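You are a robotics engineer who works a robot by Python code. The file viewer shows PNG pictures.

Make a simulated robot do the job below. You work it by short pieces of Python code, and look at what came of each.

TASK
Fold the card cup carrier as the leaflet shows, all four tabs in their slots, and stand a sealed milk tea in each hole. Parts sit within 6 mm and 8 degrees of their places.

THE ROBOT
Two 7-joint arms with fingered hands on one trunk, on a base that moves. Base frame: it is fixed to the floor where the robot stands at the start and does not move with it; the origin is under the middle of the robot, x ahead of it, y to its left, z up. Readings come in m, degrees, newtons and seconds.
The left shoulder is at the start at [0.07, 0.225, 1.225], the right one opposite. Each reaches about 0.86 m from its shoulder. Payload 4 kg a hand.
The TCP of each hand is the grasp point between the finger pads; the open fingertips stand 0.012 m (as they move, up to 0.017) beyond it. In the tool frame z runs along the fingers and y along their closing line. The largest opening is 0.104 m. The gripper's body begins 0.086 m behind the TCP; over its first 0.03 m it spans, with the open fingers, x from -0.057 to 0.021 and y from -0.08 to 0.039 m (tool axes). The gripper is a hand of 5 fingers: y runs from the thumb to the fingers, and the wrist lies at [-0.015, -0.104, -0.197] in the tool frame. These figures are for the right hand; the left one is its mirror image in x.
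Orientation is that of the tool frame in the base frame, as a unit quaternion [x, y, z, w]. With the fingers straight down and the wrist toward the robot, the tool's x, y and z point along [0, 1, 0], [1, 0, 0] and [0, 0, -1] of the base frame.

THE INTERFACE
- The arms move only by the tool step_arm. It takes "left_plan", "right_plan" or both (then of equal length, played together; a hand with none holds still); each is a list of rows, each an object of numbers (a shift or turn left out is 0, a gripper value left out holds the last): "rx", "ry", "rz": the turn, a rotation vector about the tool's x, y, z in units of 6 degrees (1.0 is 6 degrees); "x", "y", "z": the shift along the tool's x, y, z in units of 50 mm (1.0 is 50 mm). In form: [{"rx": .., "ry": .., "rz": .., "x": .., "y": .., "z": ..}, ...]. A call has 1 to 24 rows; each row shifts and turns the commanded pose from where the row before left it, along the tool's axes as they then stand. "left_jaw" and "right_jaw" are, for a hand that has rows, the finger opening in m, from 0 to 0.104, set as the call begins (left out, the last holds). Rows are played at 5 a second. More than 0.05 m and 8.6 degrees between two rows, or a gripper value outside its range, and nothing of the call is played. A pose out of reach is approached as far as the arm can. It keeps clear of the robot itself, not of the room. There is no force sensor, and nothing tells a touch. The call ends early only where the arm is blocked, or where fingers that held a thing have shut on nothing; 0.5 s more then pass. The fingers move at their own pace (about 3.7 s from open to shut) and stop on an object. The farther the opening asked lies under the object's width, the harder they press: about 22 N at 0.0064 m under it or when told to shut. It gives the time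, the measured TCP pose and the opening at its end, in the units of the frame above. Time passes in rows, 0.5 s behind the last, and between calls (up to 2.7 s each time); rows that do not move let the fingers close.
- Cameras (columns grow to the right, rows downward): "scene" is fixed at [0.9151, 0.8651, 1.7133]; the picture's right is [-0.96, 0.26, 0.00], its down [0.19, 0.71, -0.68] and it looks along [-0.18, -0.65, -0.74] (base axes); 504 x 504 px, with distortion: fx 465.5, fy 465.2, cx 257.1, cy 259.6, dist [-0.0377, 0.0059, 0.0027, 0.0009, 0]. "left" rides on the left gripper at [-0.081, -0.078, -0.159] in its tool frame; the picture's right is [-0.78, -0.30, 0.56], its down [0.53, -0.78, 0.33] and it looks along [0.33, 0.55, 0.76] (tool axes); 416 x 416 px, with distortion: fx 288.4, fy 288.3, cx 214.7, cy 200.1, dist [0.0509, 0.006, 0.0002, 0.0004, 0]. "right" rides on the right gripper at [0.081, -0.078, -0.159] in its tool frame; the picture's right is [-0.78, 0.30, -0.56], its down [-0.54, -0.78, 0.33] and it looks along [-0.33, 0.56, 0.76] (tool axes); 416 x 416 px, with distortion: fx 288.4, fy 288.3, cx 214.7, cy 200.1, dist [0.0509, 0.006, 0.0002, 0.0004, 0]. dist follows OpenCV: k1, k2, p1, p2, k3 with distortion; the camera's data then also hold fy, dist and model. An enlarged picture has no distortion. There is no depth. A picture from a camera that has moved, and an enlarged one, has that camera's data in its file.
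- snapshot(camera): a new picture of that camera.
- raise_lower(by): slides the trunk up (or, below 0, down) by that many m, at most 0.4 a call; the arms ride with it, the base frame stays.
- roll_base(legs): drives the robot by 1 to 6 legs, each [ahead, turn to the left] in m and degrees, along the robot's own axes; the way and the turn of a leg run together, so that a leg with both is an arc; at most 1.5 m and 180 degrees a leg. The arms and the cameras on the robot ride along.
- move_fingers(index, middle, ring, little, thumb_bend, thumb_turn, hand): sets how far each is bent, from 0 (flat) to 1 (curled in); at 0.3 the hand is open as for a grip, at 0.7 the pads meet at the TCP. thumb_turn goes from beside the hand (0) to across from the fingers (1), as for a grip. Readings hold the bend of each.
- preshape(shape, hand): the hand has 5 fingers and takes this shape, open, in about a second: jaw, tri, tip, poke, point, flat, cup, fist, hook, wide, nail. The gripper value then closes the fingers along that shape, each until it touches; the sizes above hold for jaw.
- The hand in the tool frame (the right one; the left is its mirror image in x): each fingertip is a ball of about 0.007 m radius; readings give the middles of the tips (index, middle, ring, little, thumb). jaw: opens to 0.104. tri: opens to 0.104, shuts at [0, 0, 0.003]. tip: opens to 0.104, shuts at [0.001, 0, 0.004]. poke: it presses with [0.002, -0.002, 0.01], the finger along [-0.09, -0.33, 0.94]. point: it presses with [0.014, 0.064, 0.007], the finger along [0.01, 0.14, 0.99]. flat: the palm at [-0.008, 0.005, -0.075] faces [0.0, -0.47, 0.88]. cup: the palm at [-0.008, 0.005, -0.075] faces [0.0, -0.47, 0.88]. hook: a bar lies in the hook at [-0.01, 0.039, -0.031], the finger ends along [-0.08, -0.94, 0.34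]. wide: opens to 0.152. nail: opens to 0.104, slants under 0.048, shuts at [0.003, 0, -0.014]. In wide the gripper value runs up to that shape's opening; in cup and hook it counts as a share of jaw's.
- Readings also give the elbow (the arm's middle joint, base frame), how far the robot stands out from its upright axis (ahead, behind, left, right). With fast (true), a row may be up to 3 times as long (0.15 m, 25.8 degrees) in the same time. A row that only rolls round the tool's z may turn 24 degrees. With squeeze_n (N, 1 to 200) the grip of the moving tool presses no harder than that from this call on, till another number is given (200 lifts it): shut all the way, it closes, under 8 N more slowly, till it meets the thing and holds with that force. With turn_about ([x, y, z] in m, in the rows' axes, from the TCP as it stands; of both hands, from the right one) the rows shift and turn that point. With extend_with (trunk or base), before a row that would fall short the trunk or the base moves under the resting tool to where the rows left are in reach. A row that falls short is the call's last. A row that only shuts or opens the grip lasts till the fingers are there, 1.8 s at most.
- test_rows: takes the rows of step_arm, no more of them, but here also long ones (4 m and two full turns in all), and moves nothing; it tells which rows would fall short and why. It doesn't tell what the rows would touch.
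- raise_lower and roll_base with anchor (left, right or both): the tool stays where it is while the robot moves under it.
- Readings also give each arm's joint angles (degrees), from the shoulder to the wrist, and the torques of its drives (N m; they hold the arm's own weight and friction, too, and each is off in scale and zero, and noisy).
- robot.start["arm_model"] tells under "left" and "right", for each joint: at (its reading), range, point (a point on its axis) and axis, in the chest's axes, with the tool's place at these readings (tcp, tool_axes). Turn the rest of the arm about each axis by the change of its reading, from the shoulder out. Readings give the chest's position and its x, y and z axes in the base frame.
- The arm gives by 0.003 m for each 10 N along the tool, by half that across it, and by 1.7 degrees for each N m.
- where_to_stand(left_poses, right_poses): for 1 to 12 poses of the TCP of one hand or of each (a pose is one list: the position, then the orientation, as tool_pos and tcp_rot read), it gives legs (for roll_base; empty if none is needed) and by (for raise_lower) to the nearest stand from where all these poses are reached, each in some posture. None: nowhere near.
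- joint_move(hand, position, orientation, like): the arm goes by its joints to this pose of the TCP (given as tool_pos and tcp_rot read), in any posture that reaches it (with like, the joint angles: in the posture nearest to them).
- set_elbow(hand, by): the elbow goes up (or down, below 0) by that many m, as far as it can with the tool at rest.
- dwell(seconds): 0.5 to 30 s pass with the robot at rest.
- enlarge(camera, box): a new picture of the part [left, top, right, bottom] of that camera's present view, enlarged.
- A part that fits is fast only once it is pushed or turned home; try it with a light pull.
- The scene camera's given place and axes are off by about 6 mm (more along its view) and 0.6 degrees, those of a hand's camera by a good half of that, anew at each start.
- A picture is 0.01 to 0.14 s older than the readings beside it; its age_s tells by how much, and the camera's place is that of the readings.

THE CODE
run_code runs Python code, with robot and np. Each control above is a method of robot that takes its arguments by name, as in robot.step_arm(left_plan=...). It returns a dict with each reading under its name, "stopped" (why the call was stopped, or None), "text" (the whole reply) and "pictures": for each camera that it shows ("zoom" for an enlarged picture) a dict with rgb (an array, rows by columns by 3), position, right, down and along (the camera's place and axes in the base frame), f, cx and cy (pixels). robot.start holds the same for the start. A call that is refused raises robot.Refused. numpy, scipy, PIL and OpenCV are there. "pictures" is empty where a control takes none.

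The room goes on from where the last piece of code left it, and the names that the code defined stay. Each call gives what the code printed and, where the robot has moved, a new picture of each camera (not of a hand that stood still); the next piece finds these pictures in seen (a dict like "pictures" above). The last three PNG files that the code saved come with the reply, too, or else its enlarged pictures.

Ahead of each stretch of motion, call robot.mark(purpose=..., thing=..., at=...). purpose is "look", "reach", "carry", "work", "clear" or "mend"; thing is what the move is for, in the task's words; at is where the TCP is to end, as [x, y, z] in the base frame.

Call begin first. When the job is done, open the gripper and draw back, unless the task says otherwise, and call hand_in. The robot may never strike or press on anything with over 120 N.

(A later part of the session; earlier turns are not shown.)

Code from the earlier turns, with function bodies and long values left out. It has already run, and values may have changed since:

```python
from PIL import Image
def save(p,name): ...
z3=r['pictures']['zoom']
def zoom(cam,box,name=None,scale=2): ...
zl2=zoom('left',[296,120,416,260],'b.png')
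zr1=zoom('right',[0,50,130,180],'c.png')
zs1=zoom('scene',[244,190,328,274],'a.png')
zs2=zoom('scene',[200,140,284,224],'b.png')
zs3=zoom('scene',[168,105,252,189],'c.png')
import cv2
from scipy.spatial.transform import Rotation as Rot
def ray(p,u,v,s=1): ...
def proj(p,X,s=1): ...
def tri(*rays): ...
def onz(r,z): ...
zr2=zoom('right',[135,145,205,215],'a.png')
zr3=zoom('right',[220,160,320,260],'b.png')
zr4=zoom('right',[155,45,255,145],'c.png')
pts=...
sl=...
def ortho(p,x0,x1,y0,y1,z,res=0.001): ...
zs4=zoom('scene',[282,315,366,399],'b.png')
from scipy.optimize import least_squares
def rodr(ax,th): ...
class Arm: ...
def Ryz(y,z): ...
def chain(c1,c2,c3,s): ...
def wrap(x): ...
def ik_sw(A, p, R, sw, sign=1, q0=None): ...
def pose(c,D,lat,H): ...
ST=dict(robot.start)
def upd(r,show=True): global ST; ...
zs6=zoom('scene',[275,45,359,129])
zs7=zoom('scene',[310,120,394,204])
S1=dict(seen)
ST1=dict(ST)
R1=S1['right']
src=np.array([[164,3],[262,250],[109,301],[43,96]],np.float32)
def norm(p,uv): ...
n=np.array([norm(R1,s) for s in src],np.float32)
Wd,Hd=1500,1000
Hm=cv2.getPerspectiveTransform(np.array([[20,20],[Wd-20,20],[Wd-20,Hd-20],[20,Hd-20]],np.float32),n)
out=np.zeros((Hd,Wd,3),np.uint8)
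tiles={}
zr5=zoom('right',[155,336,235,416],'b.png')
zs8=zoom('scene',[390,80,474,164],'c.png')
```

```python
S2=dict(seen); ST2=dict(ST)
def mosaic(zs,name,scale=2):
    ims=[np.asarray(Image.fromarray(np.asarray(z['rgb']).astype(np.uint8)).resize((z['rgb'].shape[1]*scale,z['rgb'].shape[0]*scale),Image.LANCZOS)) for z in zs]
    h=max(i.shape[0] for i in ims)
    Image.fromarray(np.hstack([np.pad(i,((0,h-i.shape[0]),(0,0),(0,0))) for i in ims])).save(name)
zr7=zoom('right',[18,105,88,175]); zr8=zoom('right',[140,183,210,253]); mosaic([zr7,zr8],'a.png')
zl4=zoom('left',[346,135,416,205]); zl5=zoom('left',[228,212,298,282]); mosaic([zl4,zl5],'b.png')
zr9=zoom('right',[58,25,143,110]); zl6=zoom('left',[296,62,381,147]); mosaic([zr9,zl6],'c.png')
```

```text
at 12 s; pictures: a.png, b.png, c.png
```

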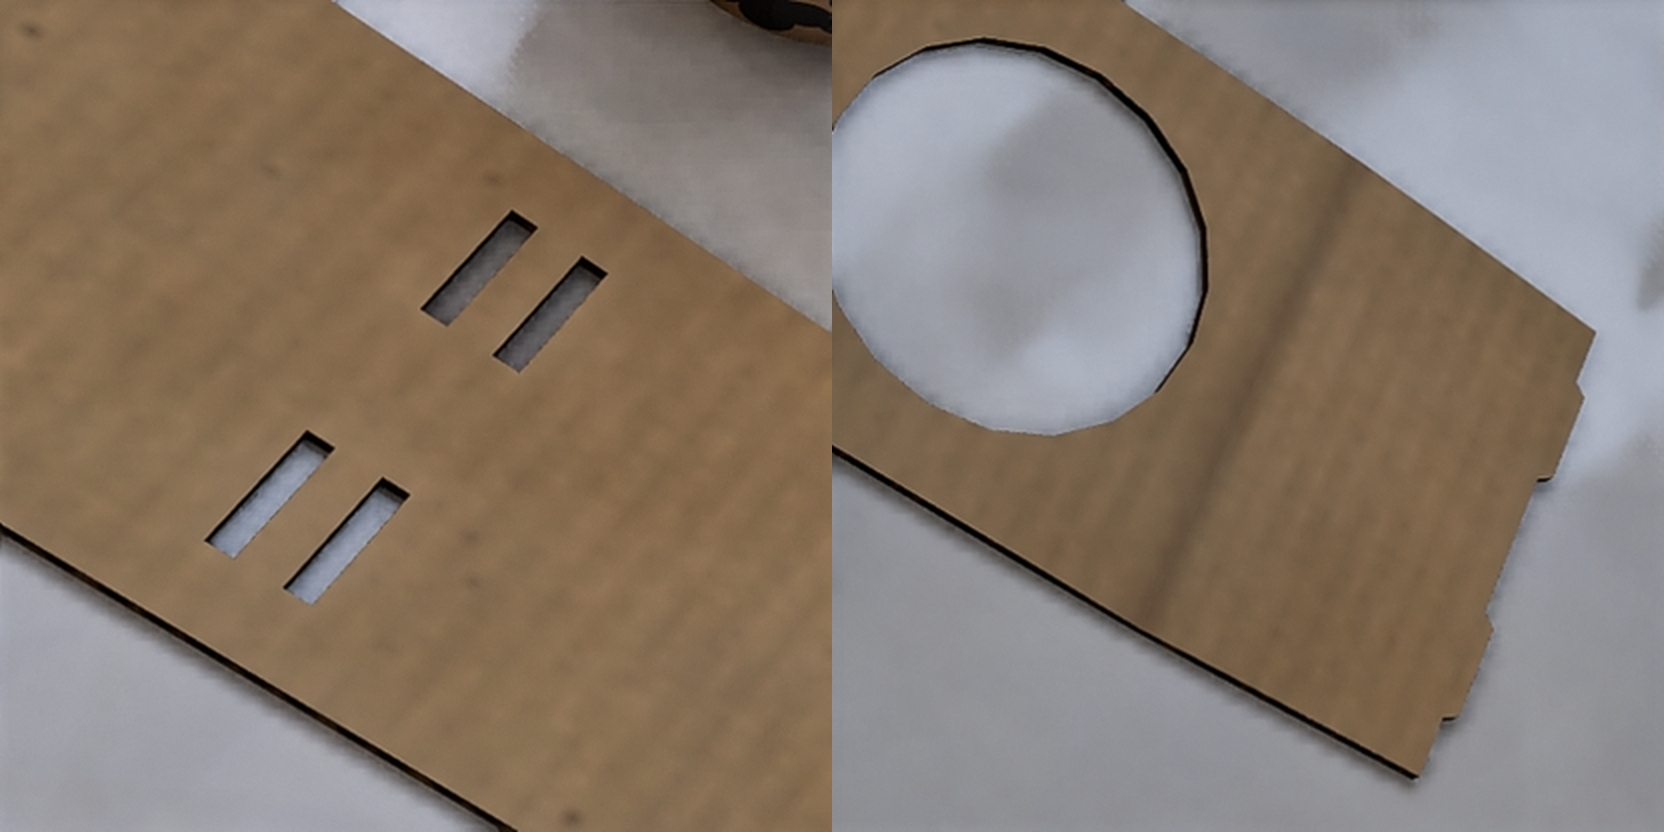

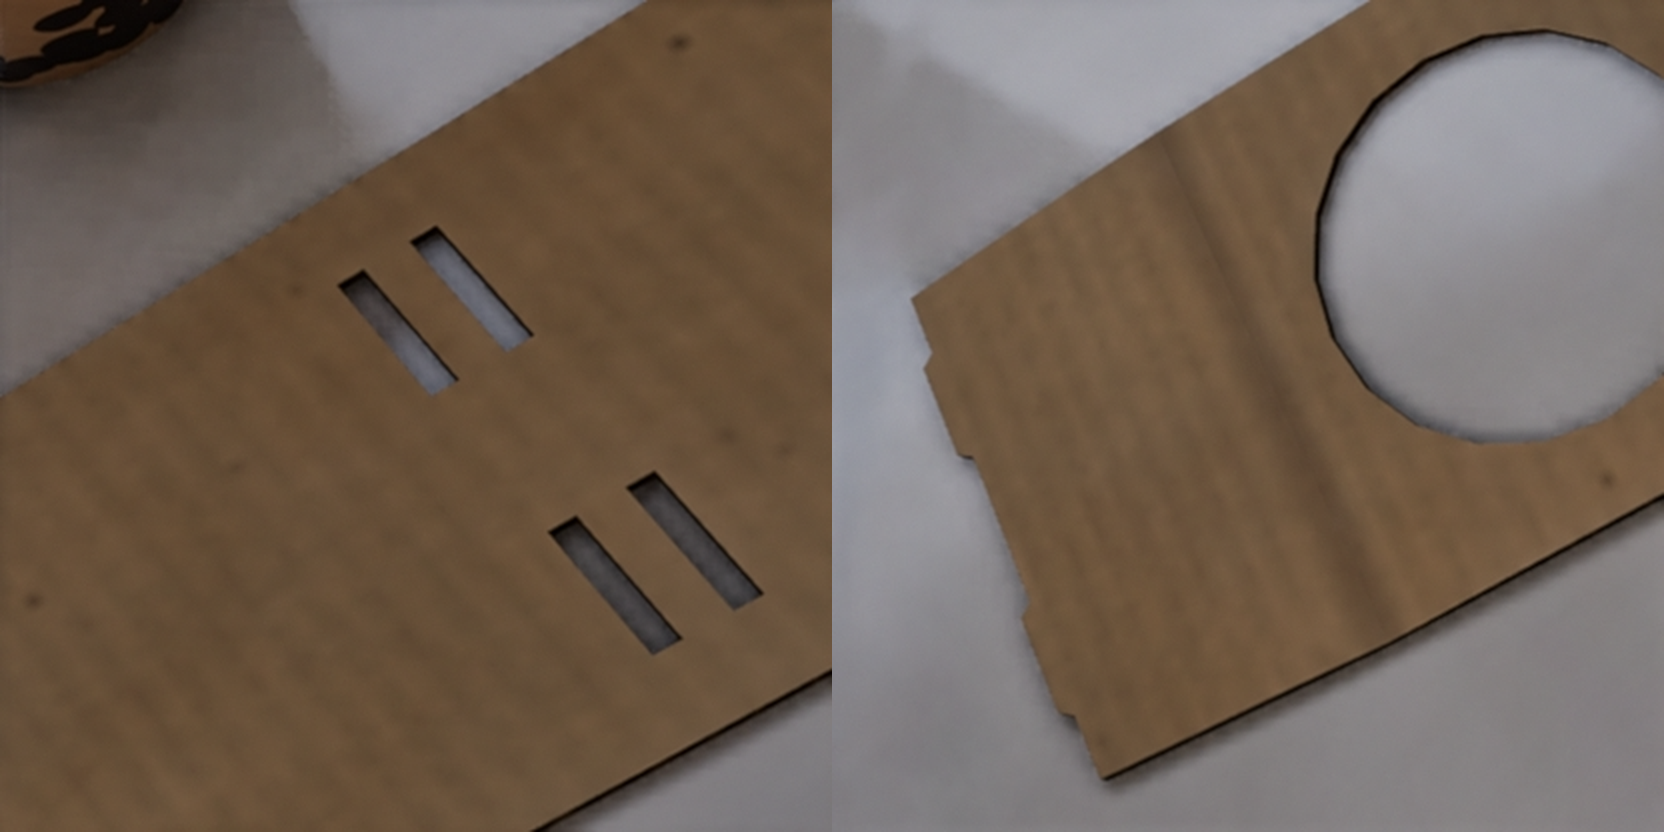

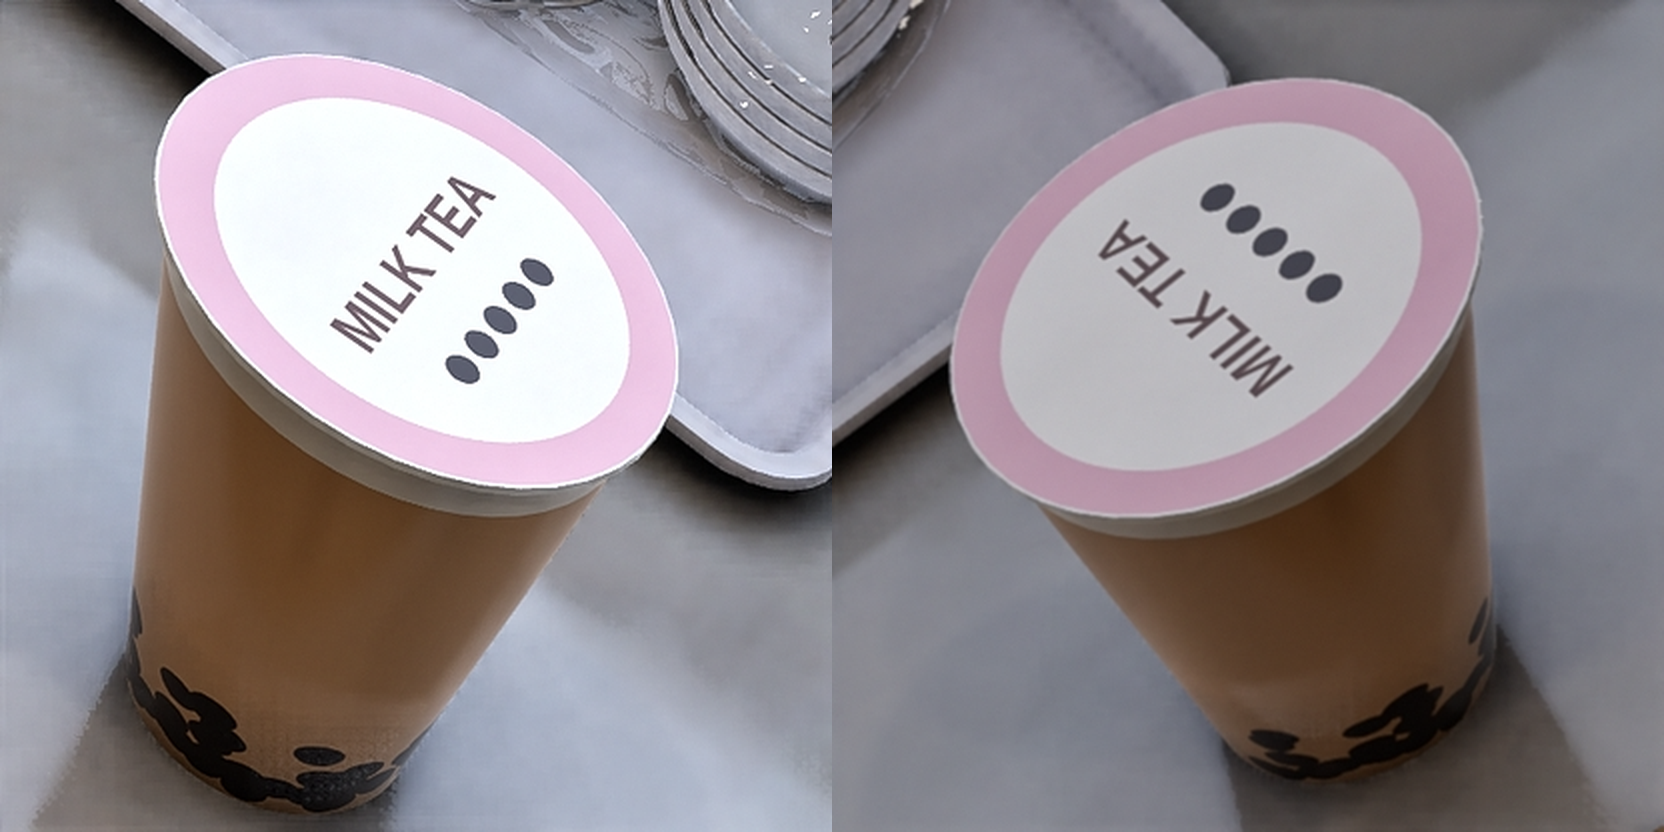

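```python
import copy
CAL={'scene':np.zeros(6),'left':np.zeros(6),'right':np.zeros(6)}
def corr(p,d):
    M=np.c_[p['right'],p['down'],p['along']]; M=Rot.from_matrix(M).as_matrix()
    q=dict(p); q['position']=np.array(p['position'])+M@d[:3]; M2=M@Rot.from_rotvec(d[3:]).as_matrix()
    q['right'],q['down'],q['along']=M2.T; return q
slk=[('s1','u1'),('s1','u0'),('s0','u0'),('s0','u1'),('s1','-u0'),('s1','-u1'),('s0','-u1'),('s0','-u0'),('-s0','u1'),('-s0','u0'),('-s1','u0'),('-s1','u1'),('-s0','-u0'),('-s0','-u1'),('-s1','-u1'),('-s1','-u0')]
OBS=[]
def add(cam,view,z,keys,px):
    for k,p in zip(keys,px): OBS.append((cam,view,z,k,np.array(p,float)))
add('right','r0',zr2,slk,sl)
add('right','r2',zr7,slk,[(512,209),(538,227),(447,326),(420,309),(583,255),(609,273),(519,373),(492,355),(307,430),(335,448),(232,559),(204,541),(383,477),(411,495),(311,606),(283,588)])
add('left','l2',zl4,slk,[(338,285),(364,269),(459,380),(432,395),(410,241),(437,225),(535,335),(508,351),(548,531),(577,515),(683,638),(654,655),(626,487),(655,471),(764,594),(735,610)])
add('scene','s',zs2,slk,[(329,510),(321,498),(421,469),(428,481),(309,480),(302,468),(401,440),(407,451),(539,449),(531,437),(628,409),(635,420),(518,420),(511,408),(607,381),(614,392)])
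LF,LN,RF,RN=('we','E'),('-we','E'),('we','-E'),('-we','-E')
add('scene','s',zs1,[LF,LN],[(394,873),(844,710)]);add('left','l0',zl2,[LF,LN],[(131,488),(407,786)]);add('left','l2',zl5,[LF,LN],[(79,298),(271,776)]);add('right','r1',zr5,[LN],[(103,318)])
add('scene','s',zs3,[RF,RN],[(182,220),(530,135)]);add('right','r2',zr8,[RF,RN],[(764,331),(587,774)])
dk=['dA','dm','dM']
add('scene','s',zs3,dk,[(214,556),(282,535),(348,514)]);add('right','r0',zr4,dk,[(590,253),(584,311),(578,369)]);add('right','r2',zr9,dk,[(537,272),(501,320),(462,369)]);add('left','l2',zl6,dk,[(385,197),(438,242),(492,288)])
k1=('x1','y1');k2=('x2','y2');k3=('x3','y3');k4=('x4','y4');k5=('x5','y5')
add('scene','s',zs1,[k1,k2],[(131,415),(577,384)]);add('left','l0',zl2,[k1,k2],[(599,135),(798,467)]);add('right','r0',zr1,[k1],[(353,308)]);add('left','l2',zl5,[k2],[(776,479)])
add('scene','s',zs2,[k3,k4,k5],[(523,647),(213,373),(555,265)]);add('right','r0',z3,[k3,k4,k5],[(187.5,238.5),(585.5,360.5),(539.5,628.5)]);add('right','r2',zr7,[k3,k5],[(28,31),(572,818)]);add('left','l2',zl4,[k3,k4],[(34,601),(680,43)])
dims=dict(s1=.0402,s0=.0147,u1=.0086,u0=.0039,we=.053,E=.351,x1=.04,y1=.2,x2=-.04,y2=.25,x3=.02,y3=.08,x4=.04,y4=-.05,x5=-.05,y5=-.05)
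dn=list(dims);views=['r0','r1','r2','l0','l2'];cams=['scene','left','right']
def unpack(x):
    i=0;cal={c:x[6*j:6*j+6] for j,c in enumerate(cams)};i=18
    vw={v:x[i+6*j:i+6*j+6] for j,v in enumerate(views)};vw['s']=np.zeros(6);i+=6*len(views)
    cp=x[i:i+4];i+=4;d=dict(zip(dn,x[i:i+len(dn)]));i+=len(dn);fp=dict(zip(dk,x[i:].reshape(-1,3)))
    return cal,vw,cp,d,fp
def res(x):
    cal,vw,cp,d,fp=unpack(x);r=[];cache={}
    Rc=rodr([0,0,1],cp[3])
    for cam,v,z,k,px in OBS:
        if id(z) not in cache: cache[id(z)]=corr(z,cal[cam]+vw[v])
        sg=2.0
        if isinstance(k,np.ndarray): X=k;sg=6
        elif isinstance(k,str): X=fp[k]
        else: X=cp[:3]+Rc@np.array([eval(k[0],{},d),eval(k[1],{},d),0])
        r+=list((proj(cache[id(z)],X,2)[0]-px)/sg)
    r+=list(cal['scene']/np.array([.004,.004,.008,.007,.007,.007]))
    for c in cams[1:]: r+=list(cal[c]/np.array([.0025,.0025,.004,.004,.004,.004]))
    for v in views: r+=list(vw[v]/np.array([.0005]*3+[.0015]*3))
    return np.array(r)
x0=np.r_[np.zeros(18+6*len(views)),0.672,-0.207,0.873,0.171,list(dims.values()),[0.8,-0.19,1.0]*3]
sol=least_squares(res,x0,x_scale=0.001);cal,vw,cp,d,fp=unpack(sol.x)
sd=unpack(np.sqrt(np.diag(np.linalg.inv(sol.jac.T@sol.jac))))
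print(sol.cost,len(sol.fun));print(cal);print(vw);print(cp,np.degrees(cp[3]),sd[2]);print({k:round(v*1000,1) for k,v in d.items()});print(fp)
CAL=cal
def tool(h,st=None):
    st=st or ST; return np.array(st[h+'_tool_pos'],float),Rot.from_quat(st[h+'_tcp_rot']).as_matrix()
def tips(h,st=None):
    st=st or ST; p,R=tool(h,st); return p+np.array(st[h+'_fingertips'])@R.T
def big(z,s=2): return np.array(Image.fromarray(np.asarray(z['rgb']).astype(np.uint8)).resize((z['rgb'].shape[1]*s,z['rgb'].shape[0]*s),Image.LANCZOS))
def draw_balls(im,p,X,s=2,r=0.007):
    for x in X:
        v=x-p['position'];v/=np.linalg.norm(v);e1=np.cross(v,[0.3,0.2,1]);e1/=np.linalg.norm(e1);e2=np.cross(v,e1)
        t=np.linspace(0,2*np.pi,40)[:,None]
        cv2.polylines(im,[np.round(proj(p,x+r*(np.cos(t)*e1+np.sin(t)*e2),s)).astype(np.int32)],True,(0,255,0),1)
    return im
Image.fromarray(np.hstack([draw_balls(big(zs8),corr(zs8,CAL['scene']),tips('left',ST1))[:,100:800],draw_balls(big(zs7),corr(zs7,CAL['scene']),tips('left',robot.start))])).save('a.png')
Image.fromarray(np.hstack([draw_balls(big(zr3),corr(zr3,CAL['right']),tips('right',robot.start)),draw_balls(big(zr5),corr(zr5,CAL['right']),tips('right',ST1))])).save('b.png')
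```

```text
14.34428792446038 254
{'scene': array([-0.0014,  0.0008,  0.0025, -0.009 ,  0.0018, -0.0024]), 'left': array([ 0.0017, -0.0017, -0.0071,  0.0019,  0.0023, -0.0011]), 'right': array([-0.002 ,  0.0002,  0.0004,  0.0014,  0.0004,  0.0004])}
{'r0': array([-0.    ,  0.0001, -0.0002, -0.0001, -0.0003,  0.0001]), 'r1': array([ 0.    , -0.    ,  0.    ,  0.0002,  0.0002, -0.0001]), 'r2': array([-0.0001, -0.0001,  0.0002,  0.0001,  0.0001,  0.0001]), 'l0': array([-0.0001,  0.0001, -0.    , -0.    , -0.0001,  0.0007]), 'l2': array([ 0.0001, -0.0001, -0.0001,  0.0003,  0.0005, -0.0008]), 's': array([0., 0., 0., 0., 0., 0.])}
[ 0.6771 -0.2065  0.8622  0.1766] 10.117480087690149 [0.0017 0.0015 0.0025 0.0017]
{'s1': np.float64(41.1), 's0': np.float64(15.0), 'u1': np.float64(8.7), 'u0': np.float64(4.0), 'we': np.float64(53.0), 'E': np.float64(348.6), 'x1': np.float64(44.3), 'y1': np.float64(203.9), 'x2': np.float64(-49.2), 'y2': np.float64(237.2), 'x3': np.float64(19.6), 'y3': np.float64(76.3), 'x4': np.float64(46.3), 'y4': np.float64(-53.0), 'x5': np.float64(-49.4), 'y5': np.float64(-57.4)}
{'dA': array([ 0.8251, -0.1844,  0.9935]), 'dm': array([ 0.8091, -0.1885,  0.9935]), 'dM': array([ 0.7933, -0.1925,  0.9936])}
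at 12 s; pictures: a.png, b.png
```

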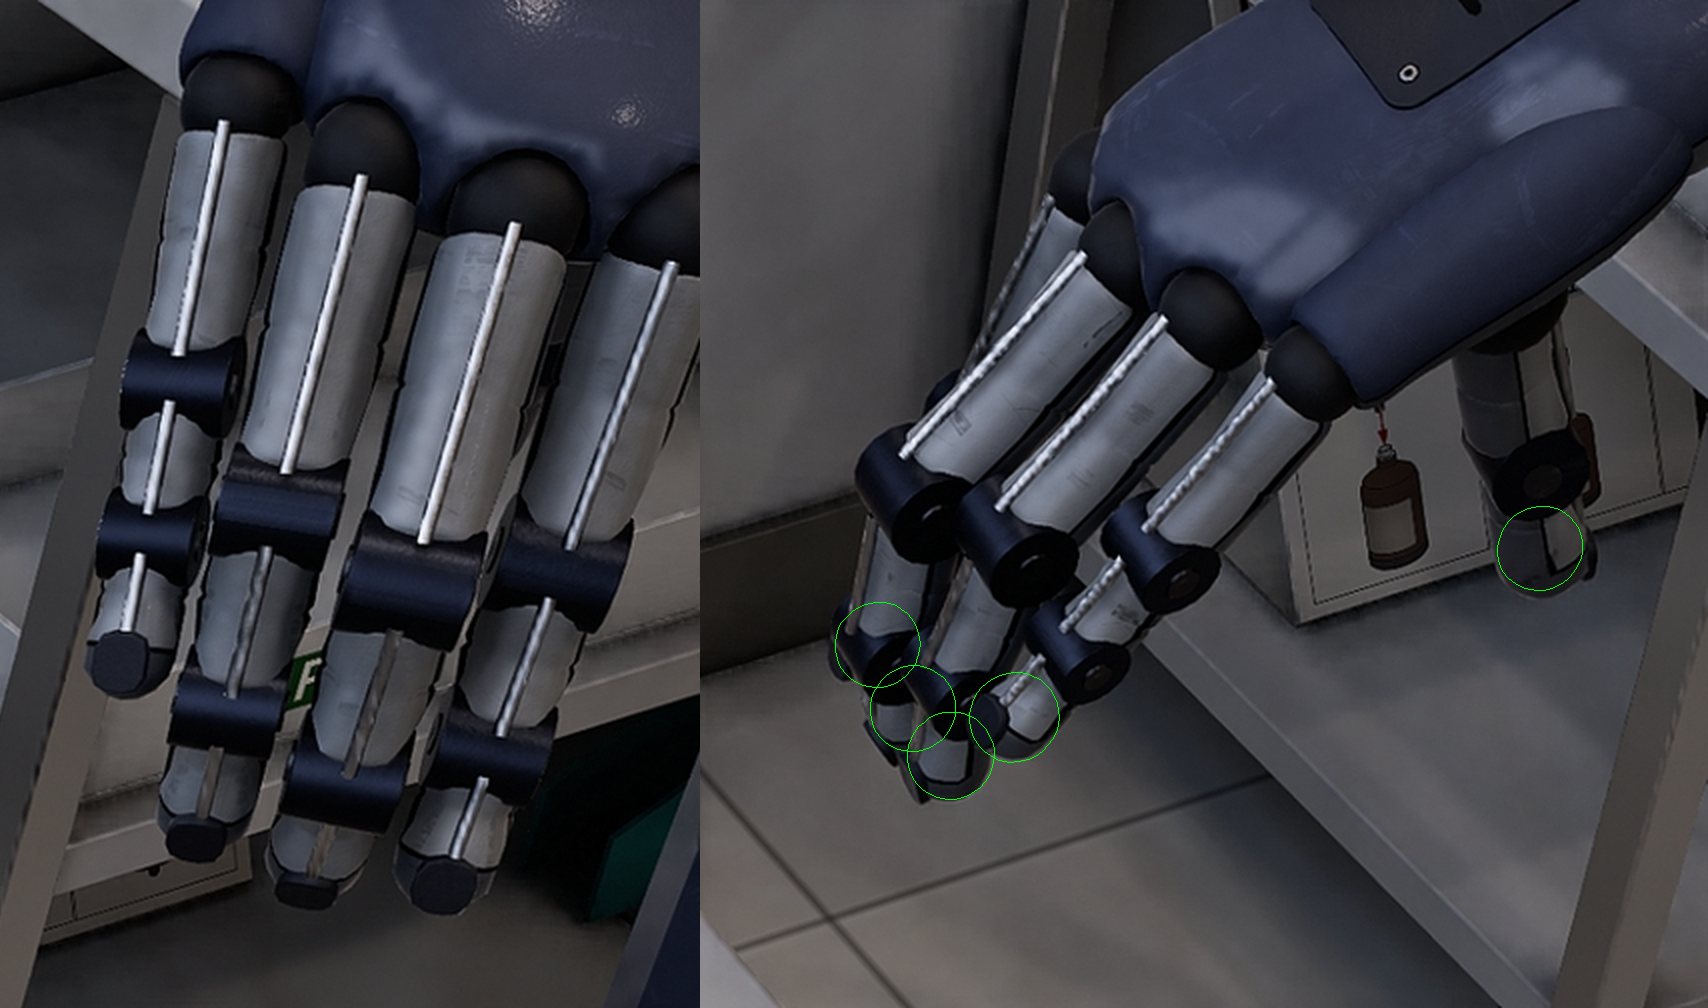

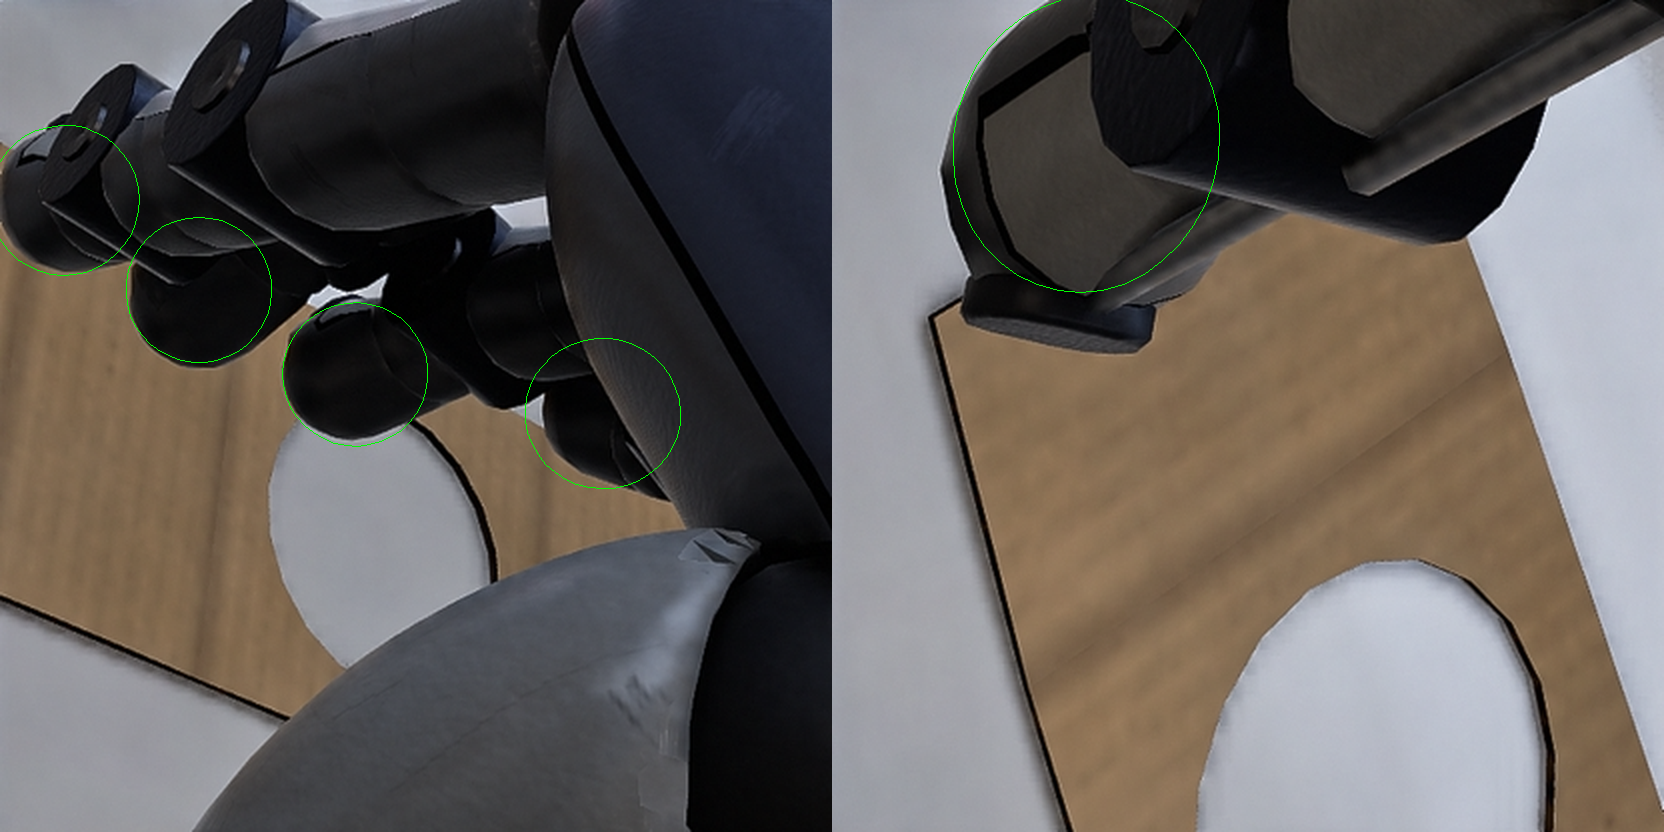

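```python
t=tips('right',ST1); add('scene','s',zs8,[t[0],t[1],t[2],t[3]],[(545,866),(414,858),(303,808),(228,651)])
t=tips('left',robot.start); add('scene','s',zs7,[t[4]],[(838,549)])
t=tips('right',robot.start); add('right','r0',zr3,[t[0],t[1],t[2]],[(68,203),(202,295),(352,370)]); add('scene','s',zs6,[t[4]],[(723,454)])
t=tips('right',ST1); add('right','r1',zr5,[t[4]],[(256,145)])
sol=least_squares(res,sol.x,x_scale=0.001);cal,vw,cp,d,fp=unpack(sol.x);CAL=cal
sd=unpack(np.sqrt(np.diag(np.linalg.inv(sol.jac.T@sol.jac))))
print(sol.cost,cal,cp,np.degrees(cp[3]),sd[2]);print({k:round(v*1000,1) for k,v in d.items()},fp)
cp0=cp.copy(); Rc=rodr([0,0,1],cp[3])
loc=lambda X:(X-cp0[:3])@Rc
for k,v in pts.items():
    if k[0]!='s': print(k,(loc(onz(ray(corr(v[0],CAL['scene']),v[1],v[2],2),cp[2]))*1000).round(1))
for k,c,z,p in [('c2 line',"right",zr1,(297,672)),('c2 line',"right",zr1,(350,568)),('c1 line','right',zr5,(560,437)),('c1 line','right',zr5,(665,360)),('Rc1','right',zr8,(400,413)),('Rc1','right',zr8,(463,280)),('c3','right',zr1,(622,700)),('c3','right',zr1,(728,462)),('Rc2','right',zr3,(200,660)),
  ('near edge','right',zr1,(0,567)),('far edge','right',zr1,(0,78)),('near edge bottom','right',zr7,(0,534)),('near edge top','right',zr7,(0,523)),('tab','right',zr8,(753,398)),('tab','right',zr8,(720,477)),('tab','right',zr8,(662,629)),('tab','right',zr8,(626,716)),('tab root','right',zr8,(745,382)),('tab root','right',zr8,(705,479))]:
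    print(k,(loc(onz(ray(corr(z,CAL[c]),*p,2),cp[2]))*1000).round(1))
for p in [(zs1,725,0),(zs1,1007,332),(zs2,742,0),(zs2,1007,318),(zs3,757,0),(zs3,1007,292)]:
    print('edge',loc(onz(ray(corr(p[0],CAL['scene']),p[1],p[2],2),0.860)))
def circ(P):
    A_=np.c_[2*P[:,:2],np.ones(len(P))];s=np.linalg.lstsq(A_,(P[:,:2]**2).sum(1),rcond=None)[0];return s[:2],np.sqrt(s[2]+s[0]**2+s[1]**2)
def lid(z,cam,h):
    im=np.asarray(z['rgb']).astype(int);m=((im[...,0]-im[...,1]>22)&(im[...,2]-im[...,1]>10)).astype(np.uint8)
    cs,_=cv2.findContours(m,cv2.RETR_EXTERNAL,cv2.CHAIN_APPROX_NONE);c=max(cs,key=cv2.contourArea)[:,0]
    p=corr(z,CAL[cam]);return circ(np.array([onz(ray(p,*u),h) for u in c[::3]]))
hz=fp['dm'][2]
for z,c in ((zs3,'scene'),(zr4,'right'),(zr9,'right'),(zl6,'left'),(zs4,'scene')):
    cc,rr=lid(z,c,hz);print(c,cc,rr,loc(np.r_[cc,hz]))
p=corr(zs1,CAL['scene']);cc,rr=circ(np.array([onz(ray(p,*u,2),cp[2]) for u in [(190,440),(548,445),(370,316),(375,565),(240,350),(490,350),(240,525),(500,528)]]));print('hole',loc(np.r_[cc,cp[2]]),rr)
zr10=zoom('right',[60,215,130,285]); zl7=zoom('left',[330,262,400,332]); mosaic([zr10,zl7],'a.png')
zl8=zoom('left',[150,150,230,230]); zl9=zoom('left',[200,305,280,385])
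Image.fromarray(np.hstack([draw_balls(big(z),corr(z,CAL['left']),tips('left')) for z in (zl8,zl9)])).save('b.png')
```

```text
20.184923945094383 {'scene': array([ 0.0001, -0.0011,  0.0004, -0.0101,  0.0012, -0.0028]), 'left': array([ 0.0011, -0.0013, -0.008 ,  0.0017,  0.0016, -0.0016]), 'right': array([-0.0021, -0.0001, -0.0007,  0.0021,  0.0005,  0.0002])} [ 0.6767 -0.2057  0.8633  0.1774] 10.164821994192428 [0.0009 0.0007 0.0009 0.0013]
{'s1': np.float64(41.1), 's0': np.float64(15.0), 'u1': np.float64(8.7), 'u0': np.float64(4.0), 'we': np.float64(53.0), 'E': np.float64(348.5), 'x1': np.float64(44.3), 'y1': np.float64(203.8), 'x2': np.float64(-49.3), 'y2': np.float64(237.1), 'x3': np.float64(19.6), 'y3': np.float64(76.3), 'x4': np.float64(46.3), 'y4': np.float64(-53.0), 'x5': np.float64(-49.4), 'y5': np.float64(-57.4)} {'dA': array([ 0.8246, -0.1835,  0.9948]), 'dm': array([ 0.8086, -0.1877,  0.9947]), 'dM': array([ 0.7928, -0.1917,  0.9948])}
Lend far [ 53.1 348.9   0. ]
Lend near [-53.2 348.3  -0. ]
Lc1 far [ 55.9 286.   -0. ]
Lc1 near [-55.9 286.3   0. ]
Lc2 far [ 55.7 179.3   0. ]
Lc2 near [-56.1 179.2   0. ]
Lc3 far [ 55.2 114.9   0. ]
Lc3 near [-56.5 114.7   0. ]
Rc3 near [ -55.8 -113.4    0. ]
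Rc3 near b [ -55.2 -114.7    0. ]
Rc2 near [ -55.8 -178.6    0. ]
Rc1 near [ -55.7 -286.9    0. ]
Rc1 far [  56.3 -285.8    0. ]
Rend far [  53.1 -348.2    0. ]
Rend near [ -52.8 -348.3    0. ]
tab a [ 39.9 348.7   0. ]
tab b [ 37.9 351.8   0. ]
tab c [ 17.9 351.5   0. ]
tab d [ 15.8 348.8   0. ]
tab e [-16.3 348.7   0. ]
tab f [-18.4 351.8   0. ]
tab g [-37.8 351.6   0. ]
tab h [-40.2 348.6   0. ]
c2 line [-50.4 177.4   0. ]
c2 line [-20.9 178.2   0. ]
c1 line [ 25.2 285.5   0. ]
c1 line [ 52.2 285.9   0. ]
Rc1 [  -8.7 -285.     0. ]
Rc1 [  23.8 -285.3    0. ]
c3 [-22.9 115.1   0. ]
c3 [ 55.5 114.9   0. ]
Rc2 [ -51.1 -177.8    0. ]
near edge [-55.2 232.8   0. ]
far edge [ 56.4 283.4   0. ]
near edge bottom [-57.8  29.5   0. ]
near edge top [-56.2  30.5  -0. ]
tab [  37.6 -352.     0. ]
tab [  17.6 -351.7    0. ]
tab [ -18.5 -352.     0. ]
tab [ -38.6 -351.7    0. ]
tab root [  39.8 -349.1    0. ]
tab root [  15.3 -348.8    0. ]
edge [-0.1466  0.1311 -0.0033]
edge [-0.147   0.2599 -0.0033]
edge [-0.1465 -0.149  -0.0033]
edge [-0.1458  0.0071 -0.0033]
edge [-0.1442 -0.3953 -0.0033]
edge [-0.1453 -0.2203 -0.0033]
scene [ 0.8053 -0.174 ] 0.046277347262140035 [0.1322 0.0085 0.1314]
right [ 0.8055 -0.1738] 0.045789289861884165 [0.1324 0.0087 0.1314]
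right [ 0.8051 -0.1739] 0.046096963700021684 [0.1319 0.0086 0.1314]
left [ 0.8049 -0.1734] 0.04607018633617319 [0.1318 0.0092 0.1314]
scene [0.6821 0.4677] 0.046365889013566024 [0.1242 0.6618 0.1314]
hole [-0.      0.2323  0.    ] 0.03947043129795369
at 12 s; pictures: a.png, b.png
```

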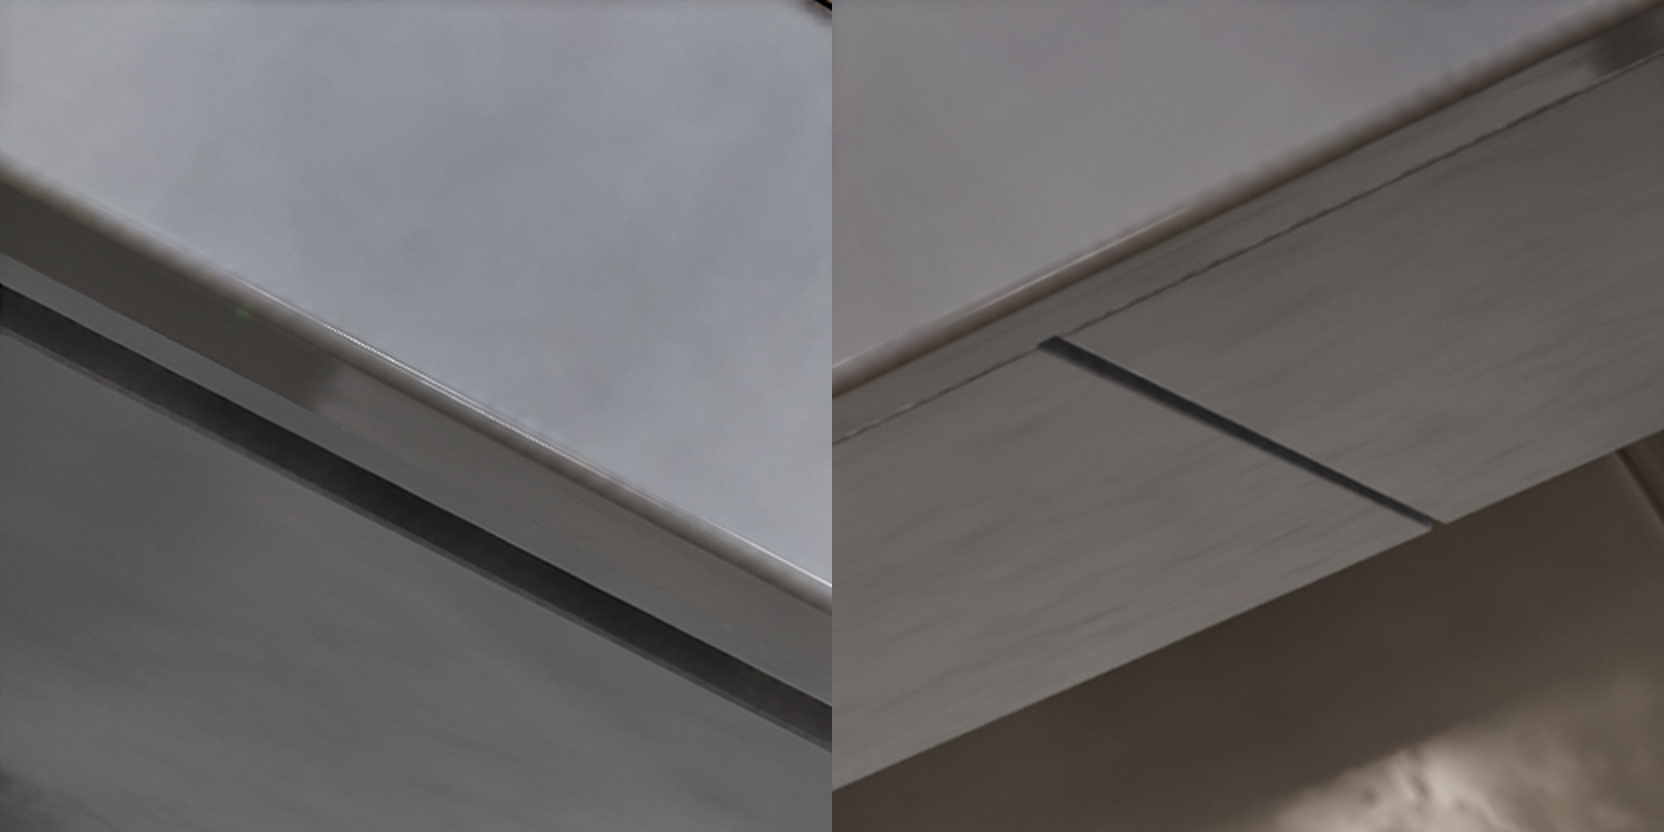

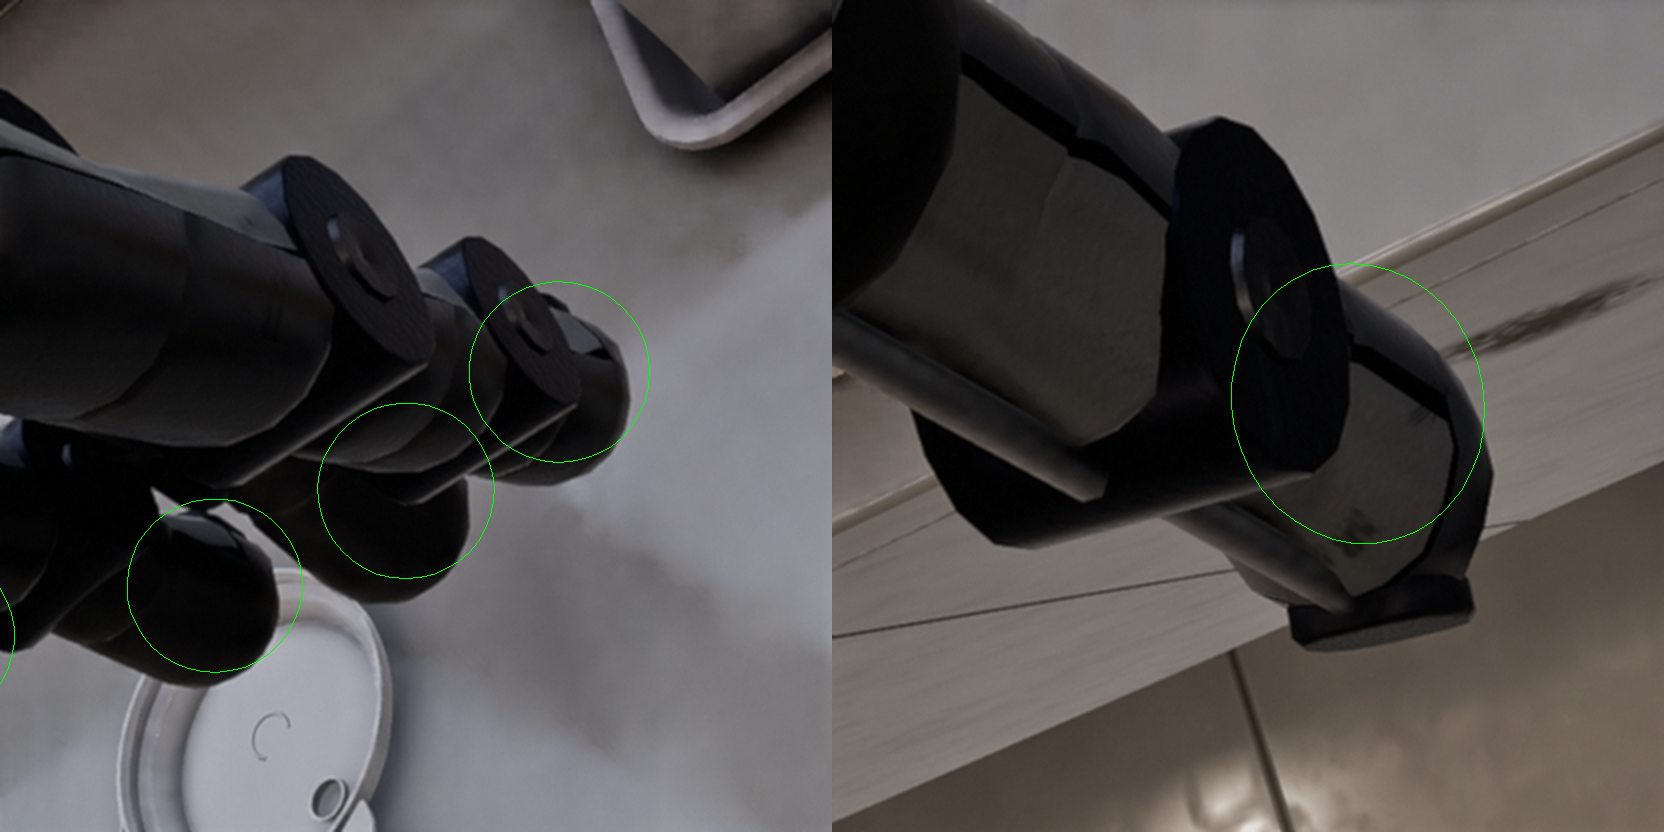

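```python
t=tips('left',ST2); add('left','l2',zl8,[t[0],t[1],t[2]],[(545,395),(382,513),(195,603)]); add('left','l2',zl9,[t[4]],[(533,465)])
sol=least_squares(res,sol.x,x_scale=0.001);cal,vw,cp,d,fp=unpack(sol.x);CAL=cal;cp0=cp.copy()
print(sol.cost,cal,cp,np.degrees(cp[3]),{k:round(v*1000,1) for k,v in d.items()})
FO=np.array([cp[0],cp[1],cp[2]-0.003]); FR=rodr([0,0,1],cp[3])   # work frame: card centre on the counter top
toF=lambda X:(np.asarray(X)-FO)@FR
toW=lambda X:FO+np.asarray(X)@FR.T
for c,z,p in (('right',zr10,(0,180)),('right',zr10,(830,612)),('left',zl7,(0,395)),('left',zl7,(830,10))):
    print('edge',toF(onz(ray(corr(z,CAL[c]),*p,2),FO[2]-0.004)))
def toolF(h,st=None):
    p,R=tool(h,st); return toF(p),FR.T@R
CMD={h:toolF(h) for h in ('left','right')}
def rows_for(h,poses):
    p,R=CMD[h];rows=[]
    for q,Q in poses:
        t=R.T@(np.asarray(q)-p)/0.05; rv=np.degrees(Rot.from_matrix(R.T@Q).as_rotvec())/6
        rows.append(dict(x=float(t[0]),y=float(t[1]),z=float(t[2]),rx=float(rv[0]),ry=float(rv[1]),rz=float(rv[2]))); p,R=np.asarray(q),Q
    return rows
def interp(a,b,n,ease=False):
    rv=Rot.from_matrix(a[1].T@b[1]).as_rotvec();out=[]
    for i in range(1,n+1):
        s=i/n
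        if ease: s=0.5*s+0.5*(3*s*s-2*s**3)
        out.append((np.asarray(a[0])+(np.asarray(b[0])-a[0])*s,a[1]@Rot.from_rotvec(rv*s).as_matrix()))
    return out
def report(hs=('left','right')):
    for h in hs:
        p,R=toolF(h);c=CMD[h]
        print(h,'pos',(p*1000).round(1),'err',((p-c[0])*1000).round(1),'rot err',np.degrees(Rot.from_matrix(R@c[1].T).as_rotvec()).round(1),'gap',ST[h+'_finger_gap'],'bend',ST[h+'_bend'])
        print('   q',ST[h+'_joint angles'],'tau',ST[h+'_joint torques'])
        print('   tips',(toF(tips(h))*1000).round(1).tolist())
    print('chest z',ST['chest position'][2],'clock',ST['clock'])
def go(left=None,right=None,test=False,quiet=False,**kw):
    args=dict(kw)
    if left: args['left_plan']=rows_for('left',left)
    if right: args['right_plan']=rows_for('right',right)
    if test:
        r=robot.test_rows(**{k:v for k,v in args.items() if k.endswith('plan')});print(r['text']);return r
    r=upd(robot.step_arm(**args),False)
    for h,pl in (('left',left),('right',right)):
        if pl: CMD[h]=(np.asarray(pl[-1][0],float),pl[-1][1]) if not r['stopped'] else toolF(h)
    if r['stopped']: print('STOPPED',r['stopped'])
    if not quiet or r['stopped']: report()
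    return r
SG={'left':1,'right':-1}
RD=Ryz([1,0,0],[0,0,-1])
pl={h:interp(CMD[h],(np.array([0.012,SG[h]*0.145,0.032]),RD),14,True) for h in SG}
go(**pl,test=True)
```

```text
31.93408452756639 {'scene': array([ 0.0013, -0.0027,  0.0023, -0.0113,  0.0002, -0.002 ]), 'left': array([ 0.0011, -0.0036, -0.0056, -0.0016,  0.0048,  0.0001]), 'right': array([-0.0021, -0.0002,  0.0007,  0.0006, -0.0002, -0.0004])} [ 0.6765 -0.2061  0.8625  0.1774] 10.162579771769154 {'s1': np.float64(41.0), 's0': np.float64(15.0), 'u1': np.float64(8.6), 'u0': np.float64(4.0), 'we': np.float64(52.8), 'E': np.float64(347.9), 'x1': np.float64(44.1), 'y1': np.float64(203.5), 'x2': np.float64(-49.1), 'y2': np.float64(236.8), 'x3': np.float64(19.5), 'y3': np.float64(76.2), 'x4': np.float64(46.2), 'y4': np.float64(-52.9), 'x5': np.float64(-49.3), 'y5': np.float64(-57.3)}
edge [-0.148  -0.1044 -0.004 ]
edge [-0.1475 -0.2487 -0.004 ]
edge [-0.1491  0.2161 -0.004 ]
edge [-0.1498  0.0831 -0.004 ]
every row is in reach
left fingertips at the last pose, as now bent (base frame): [[0.72, -0.055, 0.889], [0.718, -0.038, 0.888], [0.716, -0.021, 0.892], [0.71, -0.007, 0.911], [0.604, -0.07, 0.89]]
right fingertips at the last pose, as now bent (base frame): [[0.77, -0.332, 0.89], [0.774, -0.349, 0.888], [0.777, -0.366, 0.892], [0.777, -0.381, 0.911], [0.656, -0.359, 0.89]]
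at 12 s; pictures: scene
```

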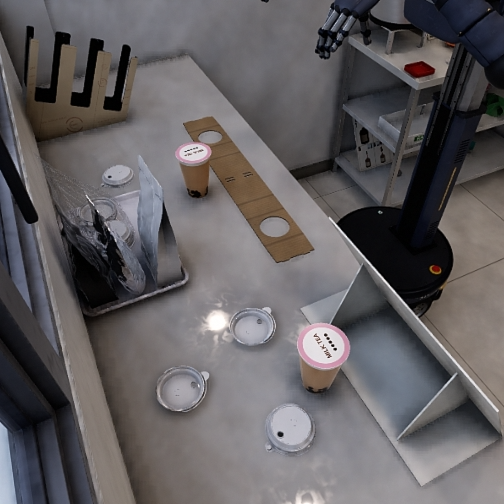

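```python
robot.mark(purpose='reach',thing='card cup carrier',at=toW([0.012,0.145,0.016]).tolist())
upd(robot.preshape(shape='tri',hand='left'),False); upd(robot.preshape(shape='tri',hand='right'),False)
print(ST['left_fingertips'],ST['left_bend'])
r=go(**pl,left_jaw=0.03,right_jaw=0.03)
print(ST['left_fingertips'],ST['right_fingertips'],ST['left_elbow'],ST['right_elbow'])
```

```text
[[-0.0095, 0.0577, 0.002], [0.0095, 0.0594, 0.0035], [0.025, -0.0073, -0.0554], [0.0374, -0.0079, -0.0611], [0.0003, -0.0597, 0.0018]] [0.31, 0.3, 0.95, 0.96, 0.3, 0.97]
left pos [ 12.6 148.8  29. ] err [ 0.6  3.8 -3. ] rot err [-0.1  0.1  0.1] gap 0.0302 bend [0.59, 0.58, 0.95, 0.96, 0.58, 1.0]
   q [55.7, 12.5, -69.2, 40.8, 34.4, -41.4, 40.8] tau [18.72, -0.17, 4.53, 4.53, -0.3, 0.85, 0.06]
   tips [[34.1, 140.5, 24.9], [34.9, 158.9, 25.5], [5.4, 173.8, 84.4], [4.9, 185.0, 91.6], [-10.7, 149.0, 25.9]]
right pos [  11.8 -148.9   33.9] err [-0.2 -3.9  1.9] rot err [-0.1  0.1  0.1] gap 0.0292 bend [0.58, 0.58, 0.95, 0.96, 0.59, 1.0]
   q [60.2, 15.3, -82.7, 43.1, 42.1, -39.1, 47.2] tau [22.35, 0.6, 6.44, 0.81, -0.39, 0.5, -0.01]
   tips [[34.4, -140.8, 30.3], [33.5, -158.0, 30.0], [5.4, -174.0, 89.6], [3.2, -184.6, 96.5], [-11.3, -148.5, 31.2]]
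chest z 1.3682 clock 17.7
[[-0.0083, 0.0215, 0.0041], [0.0101, 0.0223, 0.0034], [0.025, -0.0073, -0.0554], [0.0362, -0.0078, -0.0627], [0.0003, -0.0233, 0.0031]] [[0.008, 0.0227, 0.0035], [-0.0092, 0.0217, 0.0039], [-0.0252, -0.0065, -0.0557], [-0.0358, -0.0088, -0.0626], [0.0004, -0.0231, 0.0027]] [0.2711, 0.0066, 1.1891] [0.3824, -0.5539, 1.2109]
at 18 s; pictures: scene, right, left
```

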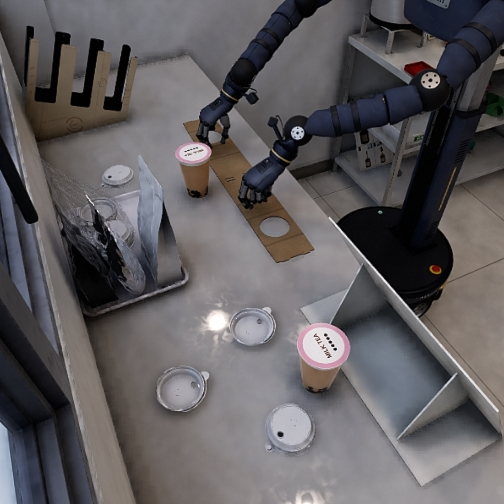

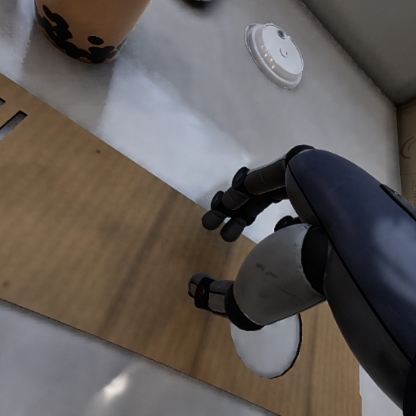

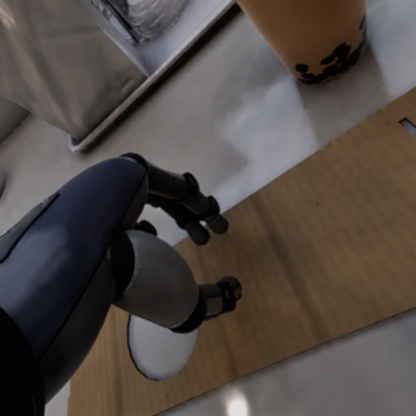

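```python
S3=dict(seen);ST3=dict(ST)
CMD={h:toolF(h) for h in SG}
pl={h:interp(CMD[h],(np.array([0.014,SG[h]*0.149,0.0118]),RD),4,True) for h in SG}
r=go(**pl)
```

```text
left pos [ 13.4 146.8  14.2] err [-0.6 -2.2  2.4] rot err [ 0.4 -0.1 -0. ] gap 0.0304 bend [0.59, 0.58, 0.95, 0.96, 0.58, 1.0]
   q [55.3, 9.7, -69.1, 35.0, 34.2, -38.0, 39.5] tau [17.59, 0.47, 3.41, 4.42, -0.27, 0.62, 0.07]
   tips [[34.9, 138.5, 10.1], [35.7, 156.9, 10.9], [6.0, 171.4, 69.7], [5.5, 182.6, 77.1], [-10.7, 147.1, 11.2]]
right pos [  13.9 -146.1   14.8] err [-0.1  2.9  3. ] rot err [ 0.3 -0.2 -0.1] gap 0.0299 bend [0.59, 0.58, 0.95, 0.96, 0.58, 1.0]
   q [59.0, 10.9, -81.9, 34.3, 43.8, -34.7, 43.4] tau [14.87, -0.16, 3.04, 0.23, 0.17, -0.02, -0.15]
   tips [[36.6, -138.1, 11.4], [35.6, -155.3, 10.9], [7.2, -171.6, 70.3], [4.8, -182.2, 77.2], [-10.3, -146.8, 11.5]]
chest z 1.3689 clock 19.0
at 19 s; pictures: scene, right, left
```

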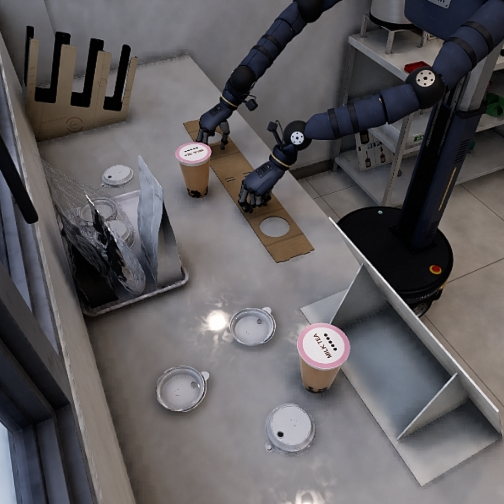

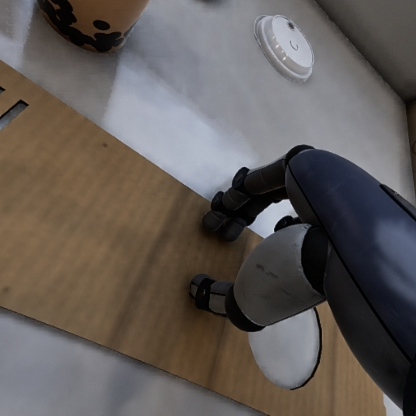

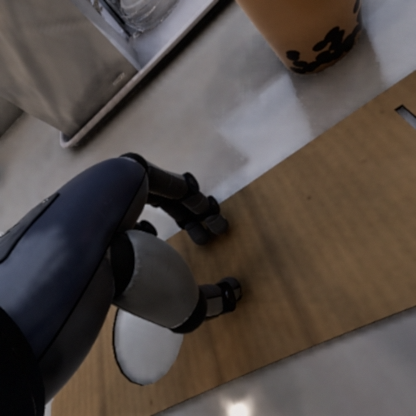

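```python
CMD={'left':(np.array([0.0134,0.1452,0.0148]),RD),'right':(np.array([0.0142,-0.1451,0.0099]),RD)}
robot.mark(purpose='work',thing='card cup carrier',at=toW([-0.109,0.145,0.014]).tolist())
pl={}
for h in SG:
    a0=(np.array([0.014,SG[h]*0.145,0.0112]),RD)
    pl[h]=[a0,a0]+interp(a0,(np.array([-0.109,SG[h]*0.145,0.0118]),RD),10,True)
r=go(**pl)
```

```text
left pos [-109.8  147.9   11.8] err [-0.8  2.9 -0. ] rot err [ 0.3 -0.4  0.1] gap 0.0304 bend [0.58, 0.58, 0.95, 0.96, 0.58, 1.0]
   q [42.1, 28.9, -70.0, 79.0, 17.4, -54.6, 61.5] tau [12.46, 1.63, 4.87, 4.39, -0.16, -0.08, -0.07]
   tips [[-87.3, 139.2, 8.0], [-87.5, 158.1, 8.6], [-117.4, 172.6, 67.3], [-118.0, 183.8, 74.6], [-131.4, 147.9, 8.3]]
right pos [-109.4 -145.1   13. ] err [-0.4 -0.1  1.2] rot err [ 0.1 -0.2 -0. ] gap 0.0297 bend [0.58, 0.58, 0.95, 0.96, 0.59, 1.0]
   q [50.4, 31.3, -83.4, 79.4, 21.3, -51.6, 70.7] tau [17.88, 1.26, 8.73, 1.44, -0.43, 0.3, -0.1]
   tips [[-87.6, -136.5, 8.5], [-87.7, -154.3, 9.2], [-116.1, -170.4, 68.6], [-118.5, -181.0, 75.5], [-132.3, -145.6, 10.5]]
chest z 1.3681 clock 21.9
at 22 s; pictures: scene, right, left
```

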